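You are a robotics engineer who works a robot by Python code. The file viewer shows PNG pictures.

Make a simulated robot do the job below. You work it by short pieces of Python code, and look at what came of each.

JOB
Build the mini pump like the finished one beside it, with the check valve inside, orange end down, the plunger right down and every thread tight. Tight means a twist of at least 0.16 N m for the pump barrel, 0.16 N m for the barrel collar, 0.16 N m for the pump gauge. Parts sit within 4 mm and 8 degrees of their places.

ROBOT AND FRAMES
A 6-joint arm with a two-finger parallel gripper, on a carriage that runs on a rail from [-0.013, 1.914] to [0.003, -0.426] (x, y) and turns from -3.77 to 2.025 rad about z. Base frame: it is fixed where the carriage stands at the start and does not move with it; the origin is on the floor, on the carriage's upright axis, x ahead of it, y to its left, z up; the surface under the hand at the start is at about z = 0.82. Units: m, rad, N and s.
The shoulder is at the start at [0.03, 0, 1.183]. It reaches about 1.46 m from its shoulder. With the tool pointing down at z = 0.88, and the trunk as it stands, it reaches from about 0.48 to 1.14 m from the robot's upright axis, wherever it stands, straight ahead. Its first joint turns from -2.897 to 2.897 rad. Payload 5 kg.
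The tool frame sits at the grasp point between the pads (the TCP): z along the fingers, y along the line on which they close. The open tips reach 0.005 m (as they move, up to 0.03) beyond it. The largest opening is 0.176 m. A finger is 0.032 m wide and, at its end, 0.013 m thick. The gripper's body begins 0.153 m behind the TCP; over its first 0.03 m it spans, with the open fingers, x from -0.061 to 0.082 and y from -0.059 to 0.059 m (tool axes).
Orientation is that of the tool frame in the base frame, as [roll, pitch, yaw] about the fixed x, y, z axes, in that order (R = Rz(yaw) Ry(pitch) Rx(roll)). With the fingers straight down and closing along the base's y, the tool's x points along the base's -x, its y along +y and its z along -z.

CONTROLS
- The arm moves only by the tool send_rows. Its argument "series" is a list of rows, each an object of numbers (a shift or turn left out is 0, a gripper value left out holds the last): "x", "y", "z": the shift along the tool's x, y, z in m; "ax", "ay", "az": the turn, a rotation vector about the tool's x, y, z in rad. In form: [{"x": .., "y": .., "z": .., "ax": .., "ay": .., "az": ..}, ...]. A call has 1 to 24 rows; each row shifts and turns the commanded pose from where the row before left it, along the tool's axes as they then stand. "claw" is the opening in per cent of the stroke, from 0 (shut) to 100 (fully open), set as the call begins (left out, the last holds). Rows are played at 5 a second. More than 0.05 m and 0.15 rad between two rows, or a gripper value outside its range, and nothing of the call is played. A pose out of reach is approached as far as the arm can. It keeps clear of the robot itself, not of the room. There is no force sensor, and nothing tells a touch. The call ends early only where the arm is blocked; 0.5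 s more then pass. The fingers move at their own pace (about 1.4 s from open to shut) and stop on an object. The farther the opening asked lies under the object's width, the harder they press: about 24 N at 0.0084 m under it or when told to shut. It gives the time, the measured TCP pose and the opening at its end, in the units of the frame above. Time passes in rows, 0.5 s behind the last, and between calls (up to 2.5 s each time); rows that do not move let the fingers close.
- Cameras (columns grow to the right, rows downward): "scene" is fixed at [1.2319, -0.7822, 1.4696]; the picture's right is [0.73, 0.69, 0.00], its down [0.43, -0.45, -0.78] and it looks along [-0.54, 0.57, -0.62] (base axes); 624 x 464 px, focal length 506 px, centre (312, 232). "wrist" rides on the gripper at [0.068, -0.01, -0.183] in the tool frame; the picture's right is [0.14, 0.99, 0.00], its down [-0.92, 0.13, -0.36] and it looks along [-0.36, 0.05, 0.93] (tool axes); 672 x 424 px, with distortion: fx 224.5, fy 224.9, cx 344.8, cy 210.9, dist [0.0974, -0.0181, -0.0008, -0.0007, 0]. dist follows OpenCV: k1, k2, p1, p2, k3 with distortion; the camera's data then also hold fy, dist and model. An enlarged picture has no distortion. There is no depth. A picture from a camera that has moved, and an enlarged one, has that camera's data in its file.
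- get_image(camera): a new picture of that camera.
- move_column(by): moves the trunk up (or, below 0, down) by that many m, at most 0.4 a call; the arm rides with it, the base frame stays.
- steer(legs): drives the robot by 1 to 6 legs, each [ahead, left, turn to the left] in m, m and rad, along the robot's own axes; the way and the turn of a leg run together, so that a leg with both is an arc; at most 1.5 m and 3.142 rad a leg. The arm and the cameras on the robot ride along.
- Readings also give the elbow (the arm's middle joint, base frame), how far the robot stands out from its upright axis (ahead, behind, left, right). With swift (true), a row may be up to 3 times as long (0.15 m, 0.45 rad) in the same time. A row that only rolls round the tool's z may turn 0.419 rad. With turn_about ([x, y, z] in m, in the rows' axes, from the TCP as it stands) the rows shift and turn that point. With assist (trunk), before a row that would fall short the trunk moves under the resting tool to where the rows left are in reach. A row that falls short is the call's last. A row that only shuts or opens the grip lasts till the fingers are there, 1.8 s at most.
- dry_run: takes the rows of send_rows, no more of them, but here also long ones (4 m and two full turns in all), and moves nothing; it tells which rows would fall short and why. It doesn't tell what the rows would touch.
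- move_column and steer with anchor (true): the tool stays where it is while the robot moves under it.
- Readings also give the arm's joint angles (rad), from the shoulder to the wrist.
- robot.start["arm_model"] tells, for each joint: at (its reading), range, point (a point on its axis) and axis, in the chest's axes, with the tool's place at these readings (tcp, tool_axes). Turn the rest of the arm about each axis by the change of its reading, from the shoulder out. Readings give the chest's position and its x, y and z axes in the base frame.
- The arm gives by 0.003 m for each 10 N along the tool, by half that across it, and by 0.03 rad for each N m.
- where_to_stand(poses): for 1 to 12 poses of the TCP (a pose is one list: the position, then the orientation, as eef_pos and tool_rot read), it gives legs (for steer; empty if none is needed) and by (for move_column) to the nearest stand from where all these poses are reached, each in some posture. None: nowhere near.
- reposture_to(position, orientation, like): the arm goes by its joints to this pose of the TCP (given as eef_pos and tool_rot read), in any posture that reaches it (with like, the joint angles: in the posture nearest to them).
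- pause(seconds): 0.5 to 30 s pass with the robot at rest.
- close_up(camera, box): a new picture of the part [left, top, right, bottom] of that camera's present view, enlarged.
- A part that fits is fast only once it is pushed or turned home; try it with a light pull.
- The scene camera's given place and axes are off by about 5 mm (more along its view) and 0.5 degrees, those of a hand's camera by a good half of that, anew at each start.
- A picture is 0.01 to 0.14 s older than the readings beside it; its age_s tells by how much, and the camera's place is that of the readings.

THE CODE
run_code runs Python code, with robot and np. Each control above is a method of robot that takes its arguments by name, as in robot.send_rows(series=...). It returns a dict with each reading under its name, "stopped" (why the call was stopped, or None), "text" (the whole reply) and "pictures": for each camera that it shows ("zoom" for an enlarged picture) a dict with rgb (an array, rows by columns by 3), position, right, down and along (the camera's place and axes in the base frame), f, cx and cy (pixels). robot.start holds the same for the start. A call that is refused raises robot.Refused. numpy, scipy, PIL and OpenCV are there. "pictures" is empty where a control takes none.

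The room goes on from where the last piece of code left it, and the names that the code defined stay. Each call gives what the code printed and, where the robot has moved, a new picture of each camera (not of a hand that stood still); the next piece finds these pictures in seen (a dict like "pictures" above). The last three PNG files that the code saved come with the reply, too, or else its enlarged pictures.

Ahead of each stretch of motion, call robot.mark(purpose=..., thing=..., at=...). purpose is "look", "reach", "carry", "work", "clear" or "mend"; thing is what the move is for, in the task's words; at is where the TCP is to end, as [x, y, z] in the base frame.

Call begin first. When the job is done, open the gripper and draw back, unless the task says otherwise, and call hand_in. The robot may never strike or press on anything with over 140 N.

Request:
begin()

```text
The code runs in /workdir/runs/start0.
time: 0.0
eef_pos: [0.5793, -0.406, 1.1086]
tool_rot: [3.141, 0.0, 3.141]
grip_width: 0.176
joint angles: [0.637, 0.449, 0.0, 1.922, 0.0, 0.77, -0.637]
elbow: [0.289, -0.1902, 1.75]
trunk travel left (down, up): [-0.15, 0.2]
robot x, y, heading: [-0.0018, 0.0018, 0.002]
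stands out: [0.651, 0.247, 2.145, 0.657]
chest position: [0.0006, 0.0005, 1.1828]
chest axes: [[1.0, 0.0, 0.0], [0.0, 1.0, 0.0], [0.0, 0.0, 1.0]]
at 0 s; pictures: scene, wrist
```

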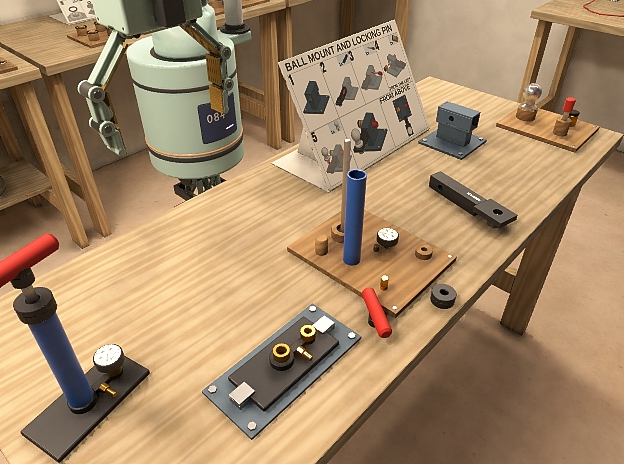

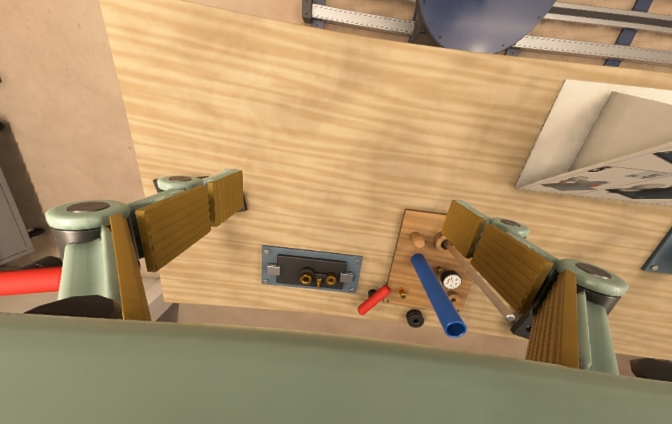

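```python
import pprint
from PIL import Image
s=robot.start
for k,v in s.items():
    if k!='pictures': print(k, v)
for c,p in s['pictures'].items():
    print(c,{k:v for k,v in p.items() if k!='rgb'})
def zoom(cam,box,name=None):
    r=robot.close_up(camera=cam,box=box)
    p=r['pictures']['zoom']
    if name: Image.fromarray(p['rgb']).save(name)
    return p
z1=zoom('scene',[280,130,470,340],'a.png')
z2=zoom('scene',[190,290,380,445],'b.png')
z3=zoom('scene',[0,220,190,464],'c.png')
print({k:v for k,v in z1.items() if k!='rgb'}, z1['rgb'].shape)
```

```text
stopped None
text time: 0.0
eef_pos: [0.5793, -0.406, 1.1086]
tool_rot: [3.141, 0.0, 3.141]
grip_width: 0.176
joint angles: [0.637, 0.449, 0.0, 1.922, 0.0, 0.77, -0.637]
elbow: [0.289, -0.1902, 1.75]
trunk travel left (down, up): [-0.15, 0.2]
robot x, y, heading: [-0.0018, 0.0018, 0.002]
stands out: [0.651, 0.247, 2.145, 0.657]
chest position: [0.0006, 0.0005, 1.1828]
chest axes: [[1.0, 0.0, 0.0], [0.0, 1.0, 0.0], [0.0, 0.0, 1.0]]
time 0.0
eef_pos [0.5793, -0.406, 1.1086]
tool_rot [3.141, 0.0, 3.141]
grip_width 0.176
joint angles [0.637, 0.449, 0.0, 1.922, 0.0, 0.77, -0.637]
elbow [0.289, -0.1902, 1.75]
trunk travel left (down, up) [-0.15, 0.2]
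robot x, y, heading [-0.0018, 0.0018, 0.002]
stands out [0.651, 0.247, 2.145, 0.657]
chest position [0.0006, 0.0005, 1.1828]
chest axes [[1.0, 0.0, 0.0], [0.0, 1.0, 0.0], [0.0, 0.0, 1.0]]
arm_model {'at': [0.63739, 0.44907, 0.0, 1.92231, -0.00017, 0.77004, -0.63757], 'range': [[-2.86234, 2.86234], [-1.46608, 2.05949], [0.0, 0.0], [0.03491, 2.56563], [-2.86234, 2.86234], [-2.00713, 2.00713], [-3.00197, 3.00197]], 'point': [[0.03, 0.0, -0.178], [0.03, 0.0, 0.0], [0.098, -0.0504, 0.1756], [0.2892, -0.192, 0.5656], [0.3994, -0.2736, 0.4889], [0.5784, -0.4061, 0.2593], [0.5784, -0.4061, 0.1893]], 'axis': [[0.0, 0.0, -1.0], [0.5952, 0.8036, 0.0], [0.0, 0.0, 0.0], [0.5952, 0.8036, 0.0], [0.5595, -0.4144, -0.7178], [0.5951, 0.8037, -0.0001], [0.0, -0.0001, -1.0]], 'slides': [False, False, False, False, False, False, False], 'tcp': [0.5784, -0.4062, -0.0737], 'tool_axes': [[-1.0, -0.0001, 0.0], [-0.0001, 1.0, -0.0001], [0.0, -0.0001, -1.0]]}
scene {'position': array([ 1.2319, -0.7822,  1.4696]), 'right': array([0.7258, 0.6879, 0.    ]), 'down': array([ 0.4288, -0.4524, -0.782 ]), 'along': array([-0.538 ,  0.5676, -0.6233]), 'f': 505.9, 'cx': 312.0, 'cy': 232.0, 'age_s': 0.092}
wrist {'position': array([ 0.5105, -0.4148,  1.2924]), 'right': array([-1.380e-01,  9.904e-01, -5.000e-04]), 'down': array([0.9226, 0.1287, 0.3638]), 'along': array([ 0.3604,  0.0497, -0.9314]), 'f': 224.5, 'cx': 344.8, 'cy': 210.9, 'fy': 224.9, 'dist': array([ 0.0974, -0.0181, -0.0008, -0.0007,  0.    ]), 'model': 'radial', 'age_s': 0.097}
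{'position': array([ 1.2319, -0.7822,  1.4696]), 'right': array([0.7258, 0.6879, 0.    ]), 'down': array([ 0.4288, -0.4524, -0.782 ]), 'along': array([-0.538 ,  0.5676, -0.6233]), 'f': 1117.9, 'cx': 172.8, 'cy': 225.4, 'age_s': 0.092} (464, 624, 3)
at 0 s; pictures: a.png, b.png, c.png
```

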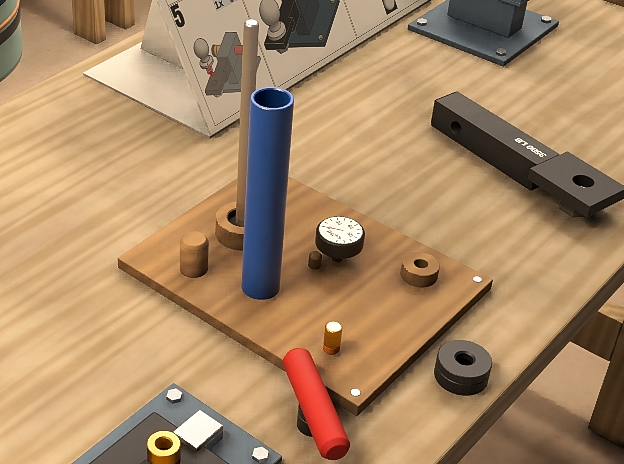

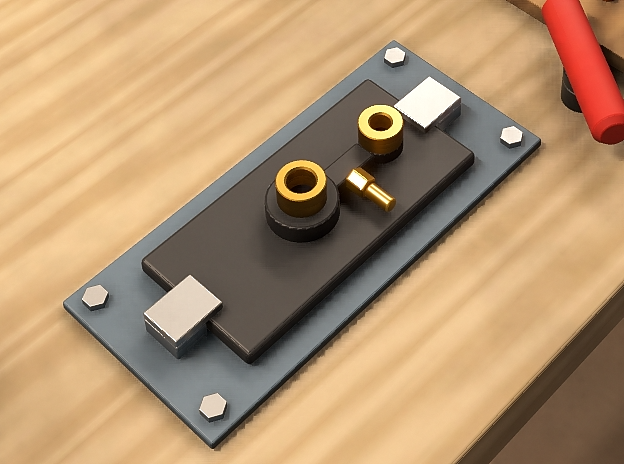

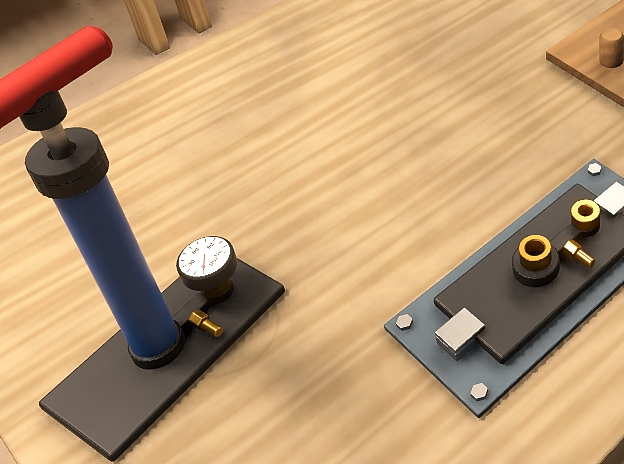

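```python
z1=zoom('scene',[350,260,470,350],'a.png')
z2=zoom('scene',[300,200,440,290],'b.png')
z3=zoom('scene',[0,225,110,335],'c.png')
```

```text
at 0 s; pictures: a.png, b.png, c.png
```

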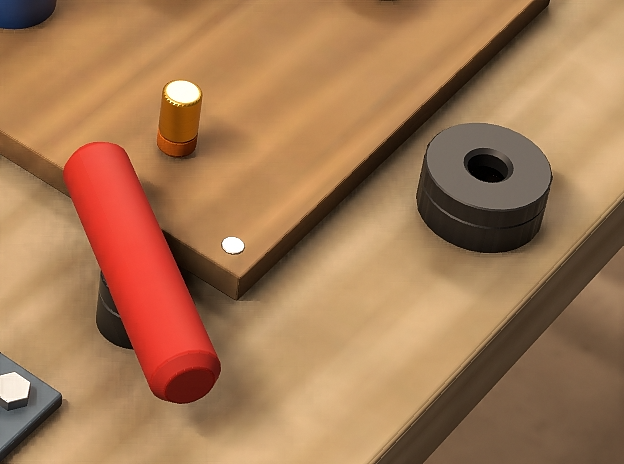

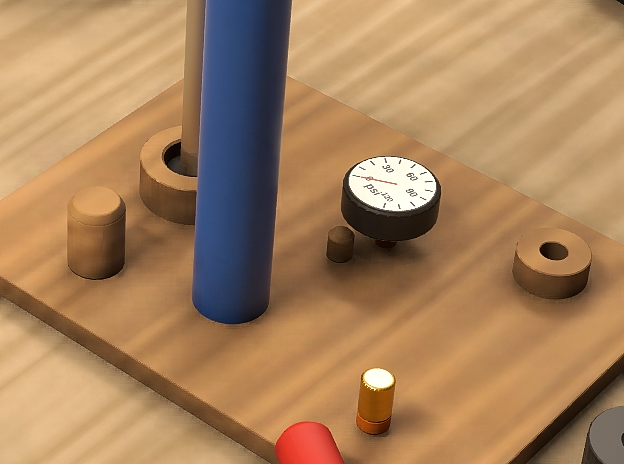

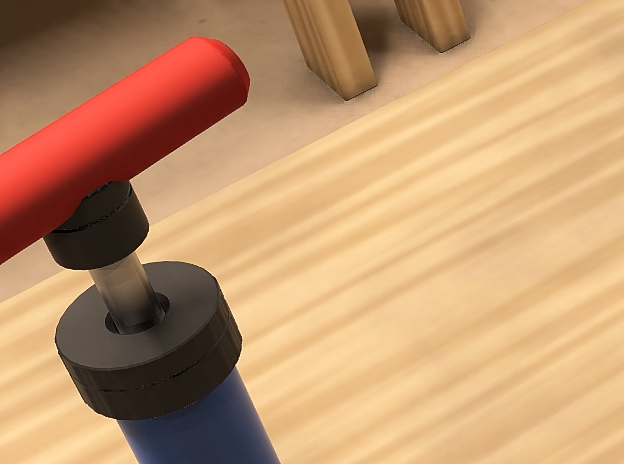

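```python
w1=zoom('wrist',[350,200,530,345],'a.png')
w2=zoom('wrist',[250,230,380,310],'b.png')
w3=zoom('wrist',[345,265,445,340],'c.png')
for w in (w1,w2,w3): print({k:v for k,v in w.items() if k!='rgb'}, w['rgb'].shape)
```

```text
{'position': array([ 0.5105, -0.4148,  1.2924]), 'right': array([-1.380e-01,  9.904e-01, -5.000e-04]), 'down': array([0.9226, 0.1287, 0.3638]), 'along': array([ 0.3604,  0.0497, -0.9314]), 'f': 672.7, 'cx': 64.4, 'cy': 32.5, 'age_s': 0.097} (422, 672, 3)
{'position': array([ 0.5105, -0.4148,  1.2924]), 'right': array([-1.380e-01,  9.904e-01, -5.000e-04]), 'down': array([0.9226, 0.1287, 0.3638]), 'along': array([ 0.3604,  0.0497, -0.9314]), 'f': 1175.8, 'cx': 487.8, 'cy': -92.3, 'age_s': 0.097} (422, 672, 3)
{'position': array([ 0.5105, -0.4148,  1.2924]), 'right': array([-1.380e-01,  9.904e-01, -5.000e-04]), 'down': array([0.9226, 0.1287, 0.3638]), 'along': array([ 0.3604,  0.0497, -0.9314]), 'f': 1306.6, 'cx': 49.7, 'cy': -308.0, 'age_s': 0.097} (422, 672, 3)
at 0 s; pictures: a.png, b.png, c.png
```

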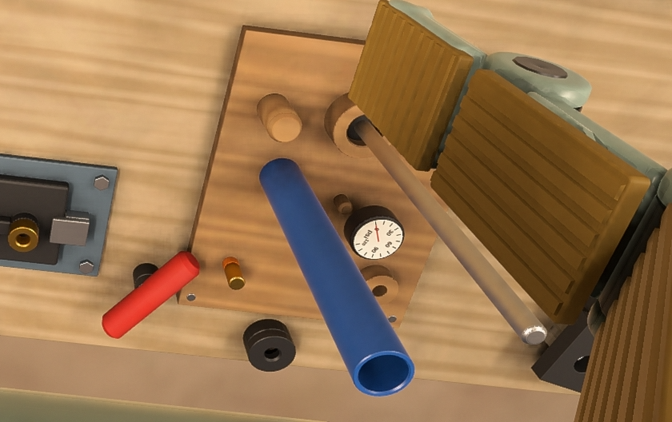

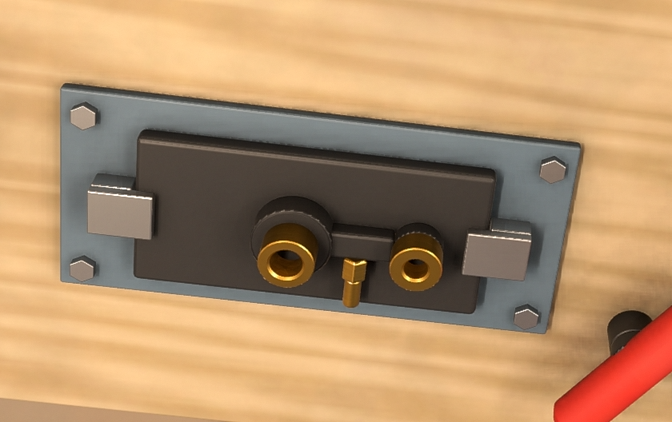

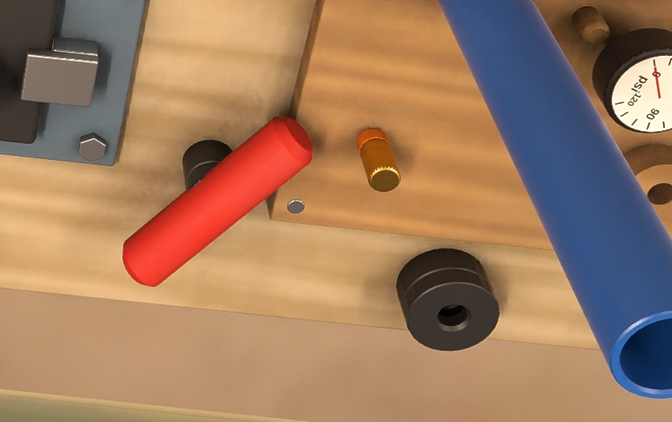

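```python
import cv2, pickle
from scipy.spatial.transform import Rotation as Rot
from scipy.optimize import least_squares
np.set_printoptions(precision=4,suppress=True,linewidth=150)
def ray(p,u,v):
    if 'dist' in p and p.get('dist') is not None:
        K=np.array([[p['f'],0,p['cx']],[0,p.get('fy',p['f']),p['cy']],[0,0,1]])
        x,y=cv2.undistortPoints(np.array([[[u,v]]],float),K,np.array(p['dist']))[0,0]
    else:
        x,y=(u-p['cx'])/p['f'],(v-p['cy'])/p['f']
    d=x*np.array(p['right'])+y*np.array(p['down'])+np.array(p['along'])
    return np.array(p['position']),d/np.linalg.norm(d)
def onz(p,u,v,z):
    o,d=ray(p,u,v); return o+d*(z-o[2])/d[2]
def tri(*obs):
    A=np.zeros((3,3));b=np.zeros(3);R=[]
    for p,u,v in obs:
        o,d=ray(p,u,v);M=np.eye(3)-np.outer(d,d);A+=M;b+=M@o;R.append((o,M))
    X=np.linalg.solve(A,b)
    return X,np.array([np.linalg.norm(M@(X-o)) for o,M in R])
def proj(p,X):
    d=np.array(X)-p['position'];z=d@p['along']
    return np.array([p['cx']+p['f']*(d@p['right'])/z,p['cy']+p['f']*(d@p['down'])/z])
def save(p,name,scale=1.5,grid=50):
    im=p['rgb'] if isinstance(p,dict) else p
    im=cv2.resize(im,None,fx=scale,fy=scale,interpolation=cv2.INTER_CUBIC)
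    Image.fromarray(im).save(name)
S={}
S['base']=zoom('scene',[250,310,354,387])
S['valve']=zoom('scene',[355,262,459,339])
S['top']=zoom('scene',[305,125,409,202])
for n,k in zip('abc',['base','valve','top']): save(S[k],n+'.png',1)
```

```text
at 0 s; pictures: a.png, b.png, c.png
```

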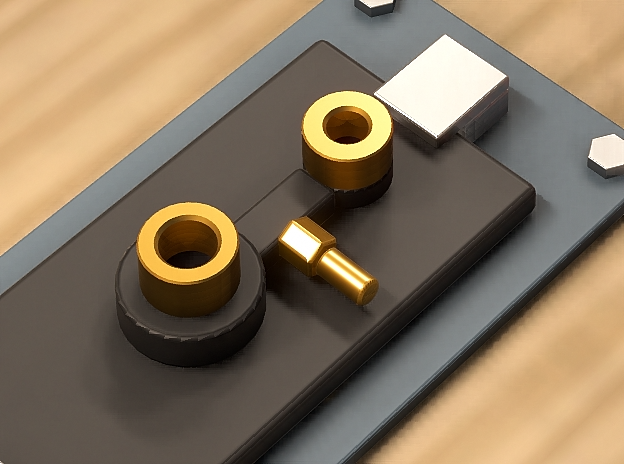

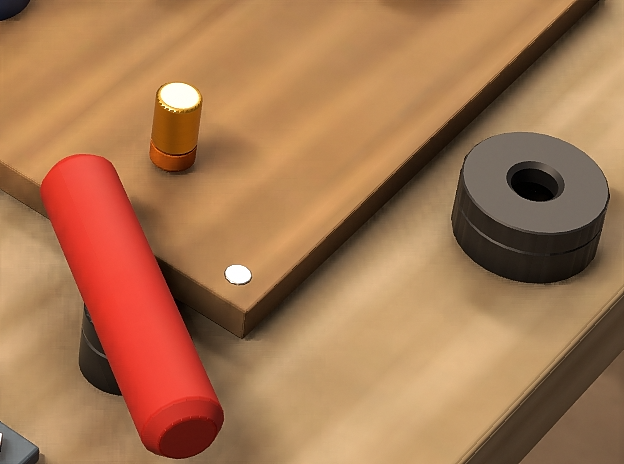

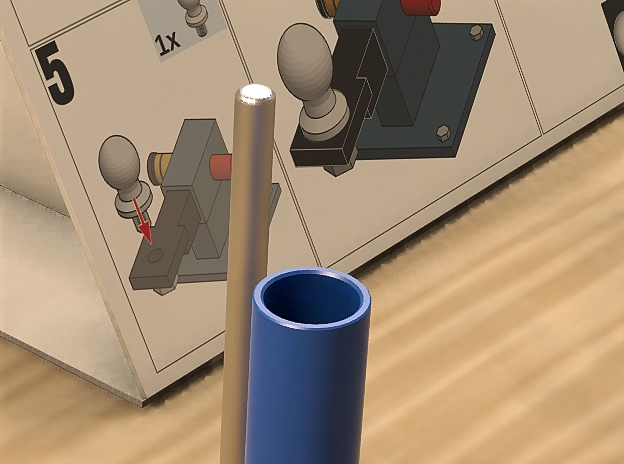

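```python
W0={}
W0['base']=zoom('wrist',[255,235,367,306])
W0['valve']=zoom('wrist',[350,270,450,333])
W0['top']=zoom('wrist',[425,265,537,336])
for n,k in zip('abc',['base','valve','top']): save(W0[k],n+'.png',1)
```

```text
at 0 s; pictures: a.png, b.png, c.png
```

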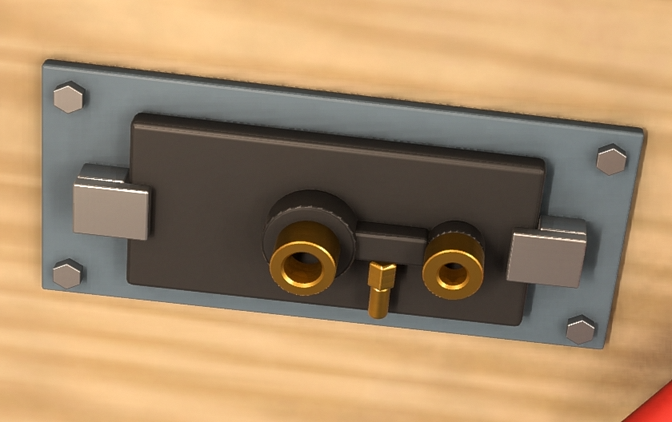

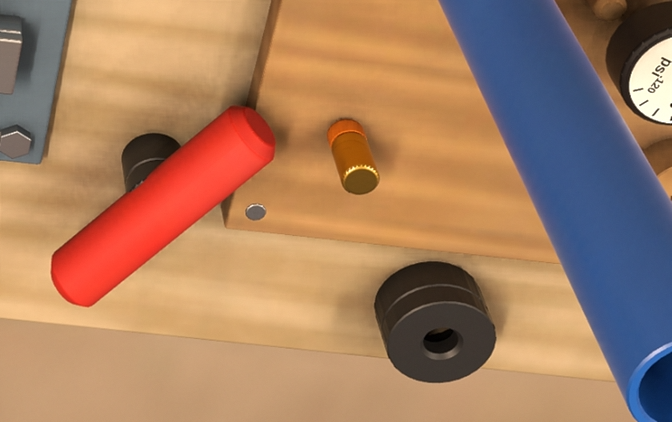

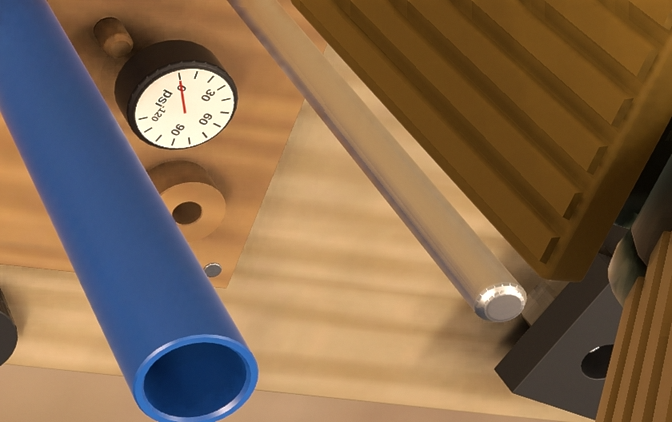

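```python
S['fix']=zoom('scene',[195,298,375,440])
S['mid']=zoom('scene',[310,205,414,282])
S['grip']=zoom('scene',[50,0,270,170])
for n,k in zip('abc',['fix','mid','grip']): save(S[k],n+'.png',1)
```

```text
at 0 s; pictures: a.png, b.png, c.png
```

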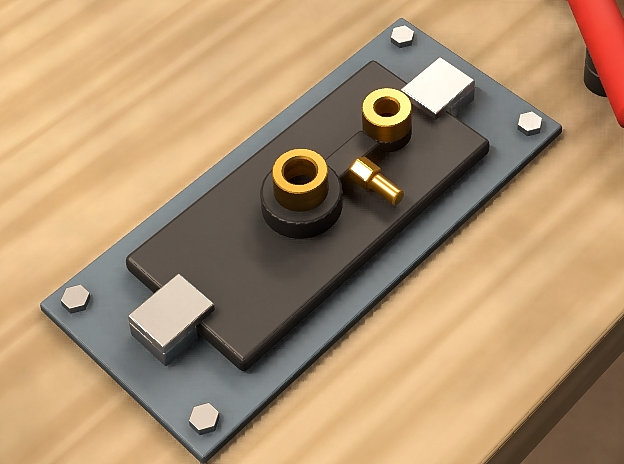

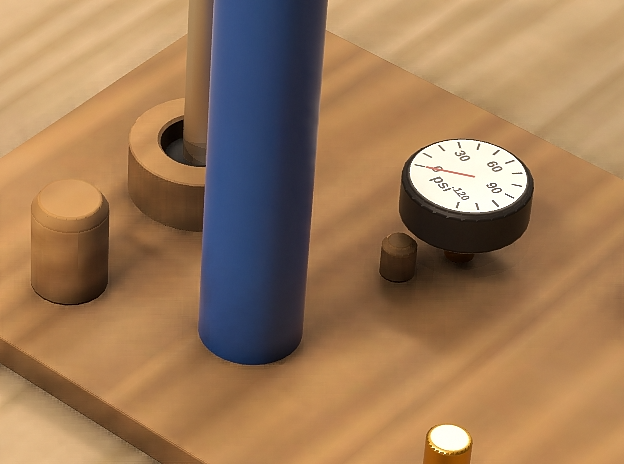

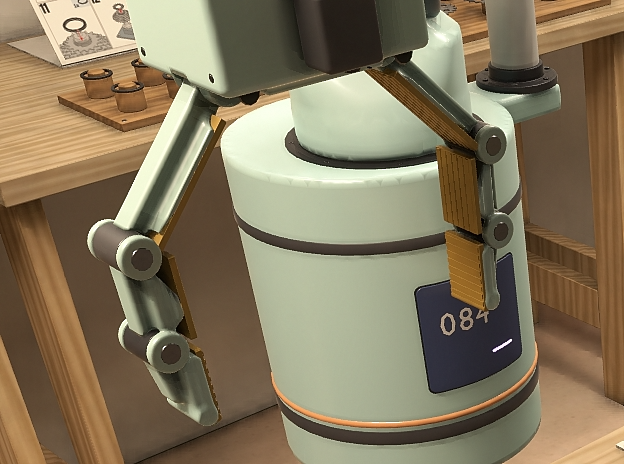

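```python
F={
'spigot':[(S['base'],188.5,240.5),(W0['base'],302,268)],
'port':[(S['base'],347.5,124.5),(W0['base'],453,274)],
'boltA':[(S['fix'],75,297),(W0['base'],68,99)],
'boltB':[(S['fix'],203.5,416),(W0['base'],66,275)],
'boltC':[(S['fix'],402,34.5),(W0['base'],611.5,161)],
'boltD':[(S['fix'],529.5,121),(W0['base'],581,331)],
'valve':[(S['valve'],179.5,96),(W0['valve'],361,180)],
'screw':[(S['valve'],238,274),(W0['valve'],256,212)],
'collar':[(S['valve'],535.5,182),(W0['valve'],442,341.5)],
'barrel':[(S['top'],312,298),(W0['top'],196,379)],
'rod':[(S['top'],255.5,93),(W0['top'],502.5,306)],
'gauge':[(S['mid'],468.5,175.5),(W0['top'],184.5,108)],
}
P={}
for k,o in F.items():
    X,r=tri(*o);P[k]=X;print(k,X,r*1000)
```

```text
spigot [ 0.864  -0.4596  0.8541] [1.2312 1.2312]
port [ 0.8633 -0.4007  0.8479] [1.5976 1.5976]
boltA [ 0.8218 -0.5622  0.8206] [1.29 1.29]
boltB [ 0.9084 -0.5613  0.8211] [0.912 0.912]
boltC [ 0.8193 -0.3429  0.8214] [2.1794 2.1794]
boltD [ 0.906  -0.342   0.8217] [1.8142 1.8142]
valve [ 0.8802 -0.2219  0.851 ] [2.0738 2.0738]
screw [ 0.9225 -0.2466  0.8253] [1.8999 1.8999]
collar [ 0.968  -0.1643  0.8338] [1.7057 1.7057]
barrel [ 0.7886 -0.2025  1.0172] [2.4833 2.4833]
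rod [ 0.7295 -0.1588  1.043 ] [3.0091 3.0091]
gauge [ 0.8151 -0.1264  0.859 ] [2.5505 2.5505]
at 0 s; pictures: none, as the robot has not moved
```

```python
def size(p,X,px): return px*((np.array(X)-p['position'])@p['along'])/p['f']
def height(p,X,u,v):
    # point on the vertical through X closest to the ray
    o,d=ray(p,u,v); n=np.array(X[:2])-o[:2]; t=(n@d[:2])/(d[:2]@d[:2]); return (o+t*d)[2]
print('spigot OD',size(S['base'],P['spigot'],102),'chamfer',size(S['base'],P['spigot'],67),'hole',size(S['base'],P['spigot'],58),'boss',size(S['base'],P['spigot'],150))
print('port OD',size(S['base'],P['port'],90),size(S['base'],P['port'],50),size(S['base'],P['port'],40))
print('valve',size(S['valve'],P['valve'],46),'bottom',height(S['valve'],P['valve'],173,156))
print('collar',size(S['valve'],P['collar'],147),size(S['valve'],P['collar'],58),size(S['valve'],P['collar'],46),height(S['valve'],P['collar'],526,232))
print('barrel',size(S['top'],P['barrel'],118),size(S['top'],P['barrel'],100),height(S['mid'],P['barrel'],250.5,331))
print('rod',size(S['top'],P['rod'],41))
print('gauge',size(S['mid'],P['gauge'],131),height(S['mid'],P['gauge'],465,208),height(S['mid'],P['gauge'],459,255))
print('spigot bottom',height(S['base'],P['spigot'],190,277),'boss bottom',height(S['base'],P['spigot'],192,311))
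print('port bottom',height(S['base'],P['port'],347,158))
S['ref1']=zoom('scene',[0,228,110,335]);S['ref2']=zoom('scene',[40,335,160,425]);S['ref3']=zoom('scene',[0,230,315,464])
for n,k in zip('abc',['ref1','ref2','ref3']): save(S[k],n+'.png',1)
```

```text
spigot OD 0.025694087549559194 chamfer 0.016877488880592803 hole 0.014610363508572874 boss 0.03778542286699881
port OD 0.02378811128603611 0.013215617381131172 0.01057249390490494
valve 0.013529964098855339 bottom 0.8240728243135563
collar 0.04305020886731383 0.016985796695946954 0.013471493931268272 0.8109791531807602
barrel 0.033021603580800356 0.02798440981423759 0.8224440124281088
rod 0.012020882526285309
gauge 0.042165082192814986 0.8427970492669139 0.8227483569259604
spigot bottom 0.8387781290837063 boss bottom 0.8248459341984857
port bottom 0.8331750332395834
at 0 s; pictures: a.png, b.png, c.png
```

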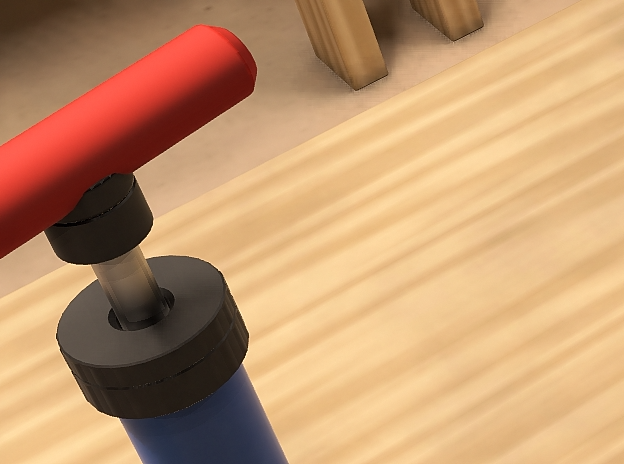

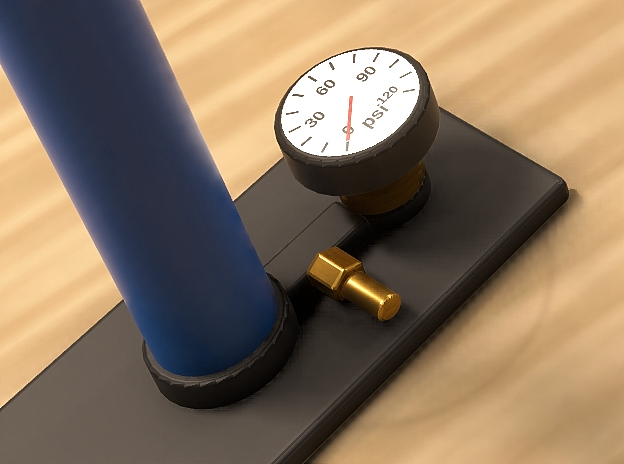

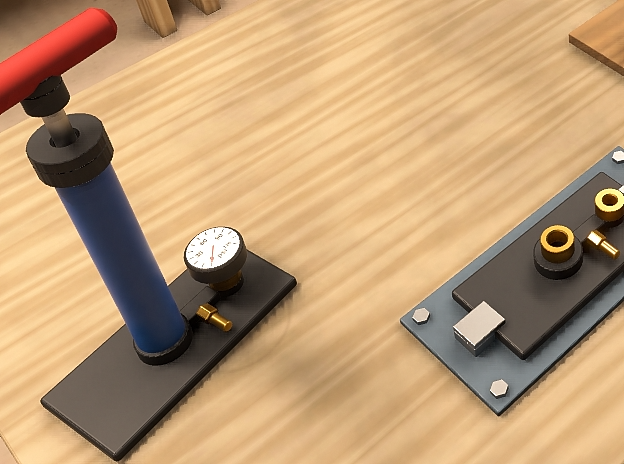

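```python
def Rpsi(psi): return Rot.from_euler('z',psi).as_matrix()@np.diag([1.,-1,-1])
D=np.deg2rad
cmd={'p':np.array([0.5790,-0.4060,1.1090]),'psi':np.pi}
LOG=[]
def rows_from(path):
    p,psi=cmd['p'].copy(),cmd['psi'];rows=[]
    for q,a in path:
        d=Rpsi(psi).T@(np.array(q)-p)
        rows.append({'x':float(d[0]),'y':float(d[1]),'z':float(d[2]),'az':float(psi-a)})
        p,psi=np.array(q,float),a
    return rows
def meas(r):
    R=Rot.from_euler('xyz',r['tool_rot']).as_matrix()
    psi=np.arctan2(R[1,0],R[0,0]); psi=cmd['psi']+(psi-cmd['psi']+np.pi)%(2*np.pi)-np.pi
    return np.array(r['eef_pos']),psi,R
def report(r):
    p,psi,R=meas(r)
    print('t',r['time'],'pos',p,'err mm',np.round((p-cmd['p'])*1000,1),'psi %.2f lag %.4f'%(np.rad2deg(psi),psi-cmd['psi']),'tilt',R[:2,2],'w',r['grip_width'],'j7',r['joint angles'][-1],'stop',r['stopped'])
def play(path,w=None,**kw):
    global last
    rows=rows_from(path)
    if w is not None: kw['claw']=float(np.clip(w/0.176*100,0,100))
    r=robot.send_rows(series=rows,**kw)
    cmd['p']=np.array(path[-1][0],float);cmd['psi']=path[-1][1]
    last=r;LOG.append((cmd['p'].copy(),cmd['psi'],{k:v for k,v in r.items() if k!='pictures'}));report(r)
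    return r
def ease(n,k=3):
    v=np.ones(n)
    for i in range(min(k,(n+1)//2)):
        f=(i+1)/(k+1); v[i]=min(v[i],f); v[n-1-i]=min(v[n-1-i],f)
    return np.cumsum(v)/v.sum()
def line(q,psi=None,vmax=0.04,wmax=0.145,n=None,k=2):
    p0,a0=cmd['p'],cmd['psi'];psi=a0 if psi is None else psi;q=np.array(q,float)
    if n is None:
        n=1
        while True:
            m=np.max(np.diff(np.r_[0,ease(n,k)]))
            if m*np.linalg.norm(q-p0)<=vmax and m*abs(psi-a0)<=wmax: break
            n+=1
    return [(p0+(q-p0)*s,a0+(psi-a0)*s) for s in ease(n,k)]
# handle
for z in (0.85,0.855,0.86,0.865):
    print(z,onz(S['valve'],188,437,z),onz(W0['valve'],258,131,z),onz(W0['valve'],68,281,z))
print('hub',onz(S['valve'],116,366,0.811),onz(W0['valve'],151,160,0.811))
r=robot.dry_run(series=rows_from([([0.88,-0.222,1.08],D(80)),([0.88,-0.222,0.865],D(80)),([0.864,-0.46,0.9],D(139)),([0.864,-0.46,1.30],D(139)),([0.968,-0.164,0.85],D(139))]))
print(r['text'])
```

```text
0.85 [ 0.9591 -0.3251  0.85  ] [ 0.8662 -0.2605  0.85  ] [ 0.9436 -0.3161  0.85  ]
0.855 [ 0.9613 -0.3288  0.855 ] [ 0.8622 -0.2622  0.855 ] [ 0.9387 -0.3172  0.855 ]
0.86 [ 0.9635 -0.3325  0.86  ] [ 0.8582 -0.264   0.86  ] [ 0.9338 -0.3183  0.86  ]
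0.865 [ 0.9657 -0.3362  0.865 ] [ 0.8542 -0.2657  0.865 ] [ 0.9289 -0.3194  0.865 ]
hub [ 0.9114 -0.2897  0.811 ] [ 0.9171 -0.2852  0.811 ]
every row is in reach
at 0 s; pictures: scene, wrist
```

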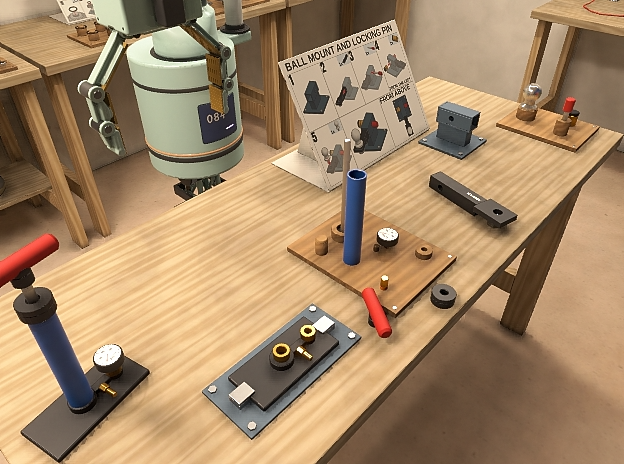

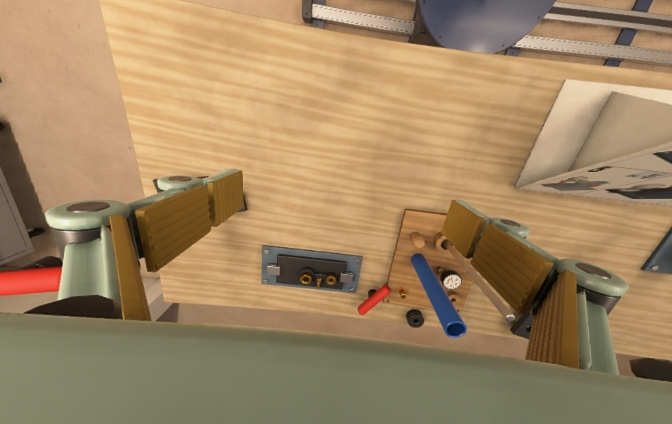

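```python
robot.mark(purpose='reach',thing='check valve',at=[0.880,-0.222,0.866])
r=play(line([0.880,-0.222,1.04],D(80)),w=0.034)
print(r['text'])
```

```text
t 3.4 pos [ 0.8793 -0.2219  1.0388] err mm [-0.7  0.1 -1.2] psi 80.10 lag 0.0017 tilt [-0.0067  0.0001] w 0.0343 j7 1.492 stop None
time: 3.4
eef_pos: [0.8793, -0.2219, 1.0388]
tool_rot: [-3.135, 0.001, 1.398]
grip_width: 0.0343
joint angles: [0.253, 0.759, 0.0, 1.466, -0.005, 0.923, 1.492]
elbow: [0.4952, -0.1227, 1.6244]
joints allow a turn about the tool's z of: [1.396, -4.363]
trunk travel left (down, up): [-0.15, 0.2]
robot x, y, heading: [-0.0018, 0.0018, 0.002]
stands out: [0.947, 0.247, 2.145, 0.657]
chest position: [0.0007, 0.0005, 1.1828]
chest axes: [[1.0, -0.0001, -0.0001], [0.0001, 1.0, 0.0], [0.0001, 0.0, 1.0]]
at 3 s; pictures: scene, wrist
```

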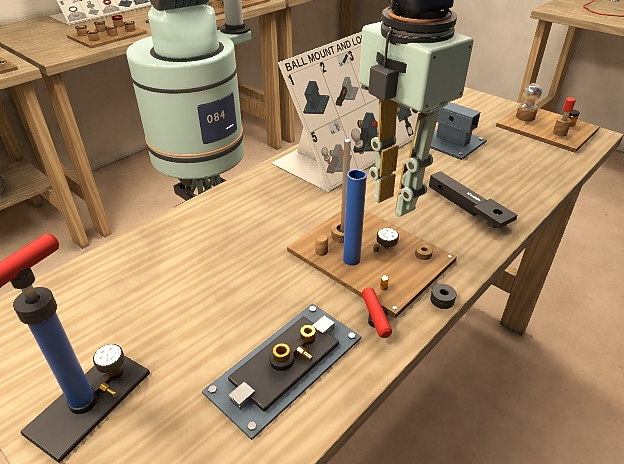

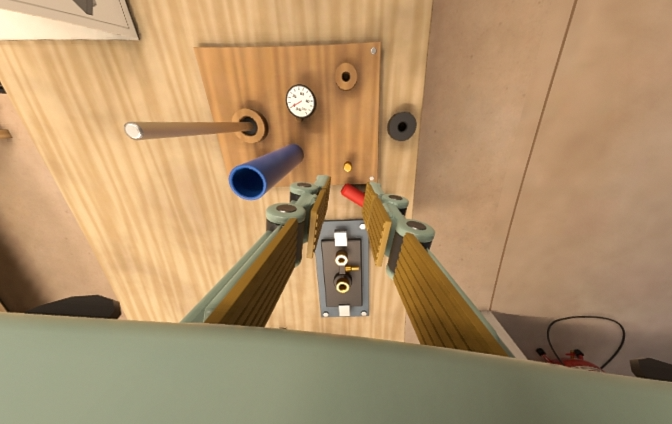

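```python
W1={}
W1['valve']=zoom('wrist',[312,108,424,190])
W1['base']=zoom('wrist',[285,220,397,320])
W1['gauge']=zoom('wrist',[275,42,387,122])
for n,k in zip('abc',['valve','base','gauge']): save(W1[k],n+'.png',1)
R1=last
```

```text
at 3 s; pictures: a.png, b.png, c.png
```

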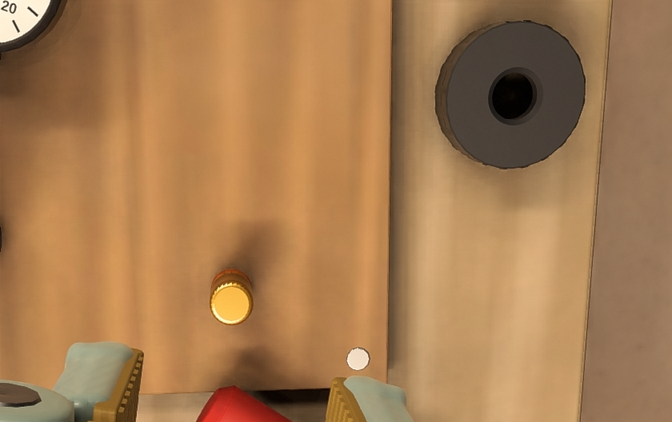

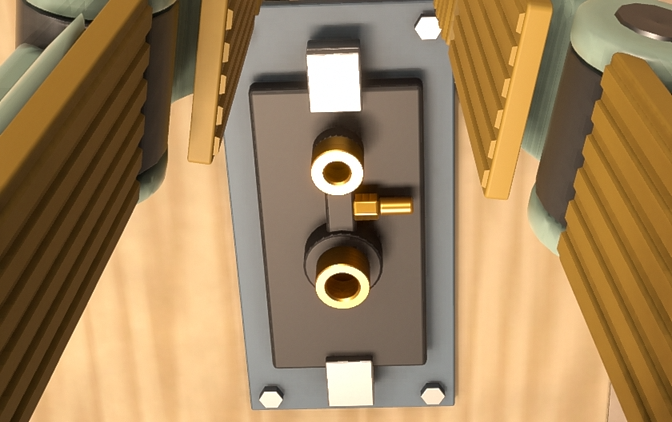

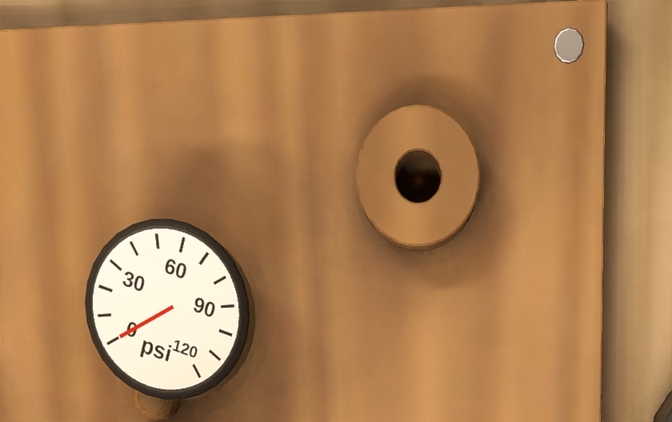

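```python
W1['top']=zoom('wrist',[115,105,285,212])
W1['tips']=zoom('wrist',[292,160,404,231])
S['tips1']=zoom('scene',[345,150,449,227])
save(W1['top'],'a.png',1);save(W1['tips'],'b.png',1);save(S['tips1'],'c.png',1)
```

```text
at 3 s; pictures: a.png, b.png, c.png
```

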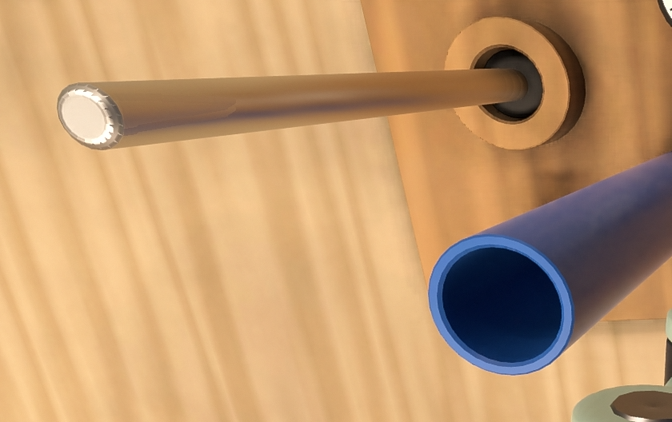

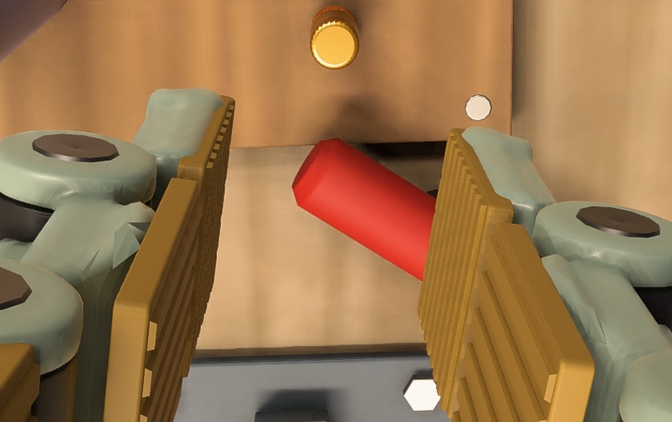

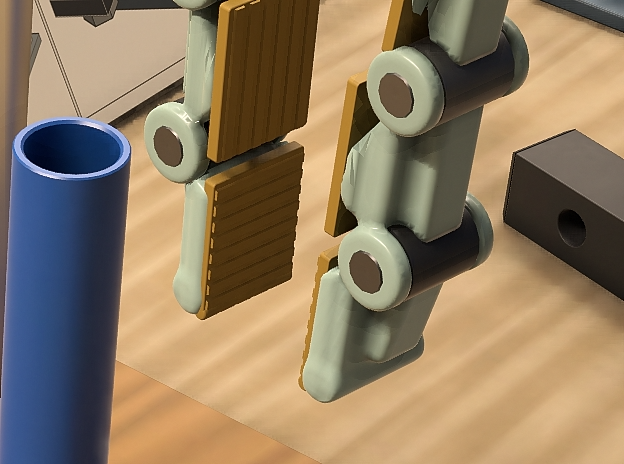

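```python
S['ring']=zoom('scene',[380,215,484,292]); save(S['ring'],'a.png',1)
OBS=[]  # (name, view, pic, u, v)
for k,o in F.items():
    OBS.append((k,'S',*o[0]));OBS.append((k,'W0',*o[1]))
def add(view,pic,**pts):
    for k,(u,v) in pts.items(): OBS.append((k,view,pic,u,v))
add('W1',W1['valve'],valve=(231.5,304),screw=(358,358.5),collar=(516,95))
add('W1',W1['base'],spigot=(342.5,286),port=(337,172),boltA=(270.5,398),boltB=(433,395),boltD=(428.5,28))
add('W1',W1['gauge'],gauge=(166.5,309),ring=(418,175.5),screw2=(569,45))
add('W1',W1['top'],barrel=(500.5,305),rod=(85.5,117))
add('W0',W0['top'],ring=(187,213),screw2=(213,270))
def corr(p,e):
    # e: shift (3) and turn (3) in the camera's own axes
    Rm=np.array([p['right'],p['down'],p['along']]).T
    U,_,Vt=np.linalg.svd(Rm);Rm=U@Vt
    R2=Rm@Rot.from_rotvec(e[3:6]).as_matrix()
    q=dict(p);q['position']=np.array(p['position'])+Rm@e[:3];q['right'],q['down'],q['along']=R2.T
    return q
CAL={}
def bundle(verbose=True,extra=None):
    names=sorted({o[0] for o in OBS if sum(1 for q in OBS if q[0]==o[0])>1})
    views=sorted({o[1] for o in OBS if o[1]!='S'})
    ob=[o for o in OBS if o[0] in names]
    X0=[tri(*[(o[2],o[3],o[4]) for o in ob if o[0]==n])[0] for n in names]
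    nv=len(views)
    def un(x): return x[:6],x[6:12],x[12:12+6*nv].reshape(nv,6),x[12+6*nv:].reshape(-1,3)
    def res(x):
        es,ew,ev,X=un(x);r=[]
        for n,v,p,u,w in ob:
            q=corr(p,es if v=='S' else ew+ev[views.index(v)])
            r+=list((proj(q,X[names.index(n)])-[u,w])/0.8)
        r+=list(es/[.004,.004,.007,.007,.007,.007])+list(ew/[.0025,.0025,.0035,.004,.004,.004])
        r+=list((ev/[.0003,.0003,.0003,.0007,.0007,.0007]).ravel())
        if extra: r+=list(extra(es,ew,dict(zip(names,X))))
        return np.array(r)
    sol=least_squares(res,np.r_[np.zeros(12+6*nv),np.ravel(X0)],x_scale=0.001,loss='soft_l1',f_scale=2)
    es,ew,ev,X=un(sol.x);C=np.linalg.inv(sol.jac.T@sol.jac);sd=np.sqrt(np.diag(C))
    CAL.update(es=es,ew=ew,ev=dict(zip(views,ev)))
    for i,n in enumerate(names): P[n]=X[i]
    if verbose:
        print('es',es*1000,'\new',ew*1000,'sd',sd[6:12]*1000)
        for i,n in enumerate(names): print(n,X[i],'sd',np.round(sd[12+6*nv+3*i:][:3]*1000,1))
        rr=sol.fun[:2*len(ob)].reshape(-1,2)*0.8
        print('rms',np.sqrt((rr**2).mean()),[(o[0],o[1],np.round(e,1)) for o,e in zip(ob,rr) if np.abs(e).max()>1.5])
bundle()
```

```text
es [-1.0248  0.7814 -5.5105  5.0495  4.7426  3.3163] 
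ew [-0.9423 -2.433  -1.3355 -6.0254  0.0344 -1.5049] sd [1.1123 2.1119 2.8692 1.4589 1.6007 2.9844]
barrel [ 0.7898 -0.2004  1.019 ] sd [0.9 1.6 3.2]
boltA [ 0.8216 -0.5616  0.8232] sd [0.7 0.9 3.8]
boltB [ 0.9088 -0.5612  0.8235] sd [0.9 0.9 3.8]
boltC [ 0.8201 -0.3421  0.824 ] sd [0.6 0.8 3.9]
boltD [ 0.9072 -0.3416  0.8243] sd [0.9 0.9 3.8]
collar [ 0.9705 -0.1628  0.8358] sd [1.4 1.9 3.8]
gauge [ 0.8169 -0.1242  0.8607] sd [1.1 2.  3.8]
port [ 0.864  -0.4002  0.8504] sd [0.6 0.6 3.7]
ring [ 0.8826 -0.0935  0.8415] sd [1.3 2.2 3.9]
rod [ 0.7304 -0.1558  1.0447] sd [1.1 1.9 3.2]
screw [ 0.9242 -0.2455  0.8274] sd [1.1 1.4 3.8]
screw2 [ 0.923  -0.063   0.8282] sd [1.5 2.4 3.9]
spigot [ 0.8644 -0.4591  0.8565] sd [0.6 0.5 3.7]
valve [ 0.8818 -0.2206  0.8531] sd [0.9 1.5 3.7]
rms 0.33097904169669107 []
at 3 s; pictures: a.png
```

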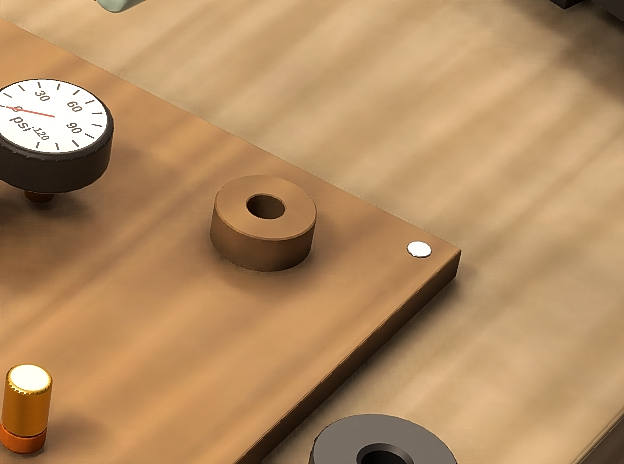

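```python
add('S',S['ring'],ring=(265,206.5),screw2=(419,249))
def toolT(r):
    return np.array(r['eef_pos']),Rot.from_euler('xyz',r['tool_rot']).as_matrix()
def level(es,ew,X):
    zs=np.array([X[k][2] for k in ('boltA','boltB','boltC','boltD')])
    return list((zs-zs.mean())/0.0002)+[(X['screw'][2]-X['screw2'][2])/0.0002]
add('S',S['tips1'],tipLp=(292,277));add('W1',W1['tips'],tipLp=(234,99))
bundle(extra=level)
p,R=toolT(R1)
print('tip corner in tool',R.T@(P['tipLp']-p))
def on_tool_plane(pic,e,u,v,r,axis,val):
    p,R=toolT(r);o,d=ray(corr(pic,e),u,v);o=R.T@(o-p);d=R.T@d
    return o+d*(val-o[axis])/d[axis]
for uv in [(292,277),(205,319),(303,146),(214,186)]: print(uv,on_tool_plane(S['tips1'],CAL['es'],*uv,R1,1,-0.01715))
print(on_tool_plane(S['tips1'],CAL['es'],299,387,R1,1,0.01715))
zt=(R.T@(P['tipLp']-p))[2]
for uv in [(234,99),(449,131),(419,312),(214,285)]: print(uv,on_tool_plane(W1['tips'],CAL['ew'],*uv,R1,2,zt))
```

```text
es [-1.3664 -0.1583 -5.3789  3.3596  5.1024  3.5   ] 
ew [-0.5995 -3.2792 -1.1767 -6.8388 -0.9508 -2.3481] sd [1.0903 2.0566 2.841  1.1958 1.49   2.9512]
barrel [ 0.7895 -0.2     1.0181] sd [0.9 1.6 3.2]
boltA [ 0.8215 -0.5618  0.8231] sd [0.7 0.9 3.9]
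boltB [ 0.9088 -0.5614  0.8231] sd [0.9 0.9 3.9]
boltC [ 0.82   -0.3421  0.8231] sd [0.6 0.8 3.9]
boltD [ 0.9073 -0.3415  0.8232] sd [0.9 0.9 3.9]
collar [ 0.9705 -0.1625  0.8347] sd [1.4 1.9 3.8]
gauge [ 0.8167 -0.1238  0.8595] sd [1.1 2.1 3.8]
port [ 0.8639 -0.4002  0.8497] sd [0.6 0.6 3.8]
ring [ 0.8824 -0.0931  0.8402] sd [1.3 2.3 3.9]
rod [ 0.7299 -0.1553  1.0437] sd [1.1 1.9 3.2]
screw [ 0.9242 -0.2454  0.8265] sd [1.1 1.4 3.9]
screw2 [ 0.923  -0.0624  0.8266] sd [1.5 2.5 3.9]
spigot [ 0.8644 -0.4592  0.856 ] sd [0.6 0.5 3.8]
tipLp [ 0.8656 -0.1986  1.0091] sd [0.9 1.6 3.2]
valve [ 0.8817 -0.2204  0.8521] sd [1.  1.5 3.8]
rms 0.35023221267213694 []
tip corner in tool [ 0.0206 -0.0173  0.0298]
(292, 277) [ 0.0205 -0.0172  0.0297]
(205, 319) [-0.0114 -0.0172  0.0301]
(303, 146) [ 0.0183 -0.0171 -0.0127]
(214, 186) [-0.0134 -0.0171 -0.0125]
[-0.0098  0.0171  0.0329]
(234, 99) [ 0.0208 -0.0173  0.0298]
(449, 131) [0.0204 0.0178 0.0298]
(419, 312) [-0.0115  0.0183  0.0298]
(214, 285) [-0.0115 -0.017   0.0298]
at 3 s; pictures: none, as the robot has not moved
```

```python
def level2(es,ew,X):
    p,R=toolT(R1);t=R.T@(X['tipLp']-p)
    return level(es,ew,X)+[(t[0]-0.016)/0.0003]
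bundle(extra=level2)
p,R=toolT(R1);print(R.T@(P['tipLp']-p))
```

```text
es [-2.4372 -1.679   3.855   4.0076  4.5618  4.2602] 
ew [-1.7319  1.1768  1.242  -6.2473 -1.3366 -2.1782] sd [1.018  1.1582 2.6912 1.2935 1.5253 2.994 ]
barrel [ 0.7898 -0.2043  1.0212] sd [0.9 0.4 2.9]
boltA [ 0.821  -0.5603  0.8293] sd [0.6 0.7 3. ]
boltB [ 0.9069 -0.5599  0.8294] sd [0.7 0.8 3. ]
boltC [ 0.8196 -0.3441  0.8294] sd [0.6 0.5 3. ]
boltD [ 0.9054 -0.3436  0.8294] sd [0.6 0.5 3. ]
collar [ 0.9677 -0.1675  0.8406] sd [1.  0.7 3. ]
gauge [ 0.8164 -0.1294  0.8651] sd [1.1 0.5 3. ]
port [ 0.8628 -0.4013  0.8555] sd [0.5 0.5 3. ]
ring [ 0.8811 -0.0992  0.8461] sd [1.2 0.6 3.1]
rod [ 0.7312 -0.1603  1.0465] sd [1.  0.5 2.9]
screw [ 0.9221 -0.249   0.8326] sd [0.8 0.5 3. ]
screw2 [ 0.921  -0.069   0.8327] sd [1.3 0.7 3. ]
spigot [ 0.8632 -0.4594  0.8616] sd [0.5 0.5 3. ]
tipLp [ 0.8646 -0.2029  1.0122] sd [0.9 0.3 2.9]
valve [ 0.8803 -0.2244  0.8578] sd [0.8 0.4 3. ]
rms 0.35950284635413465 []
[ 0.0162 -0.0176  0.0267]
at 3 s; pictures: none, as the robot has not moved
```

```python
r=play(line([0.8810,-0.2240,0.915],vmax=0.03))
R2=last;W2={}
W2['valve']=zoom('wrist',[292,135,404,206])
W2['gauge']=zoom('wrist',[205,10,375,117])
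W2['base']=zoom('wrist',[285,250,397,321])
for n,k in zip('abc',['valve','gauge','base']): save(W2[k],n+'.png',1)
```

```text
t 5.3 pos [ 0.8798 -0.2249  0.9158] err mm [-1.2 -0.9  0.8] psi 80.21 lag 0.0037 tilt [-0.0047 -0.0002] w 0.0343 j7 1.482 stop None
at 5 s; pictures: scene, wrist, a.png, b.png, c.png
```

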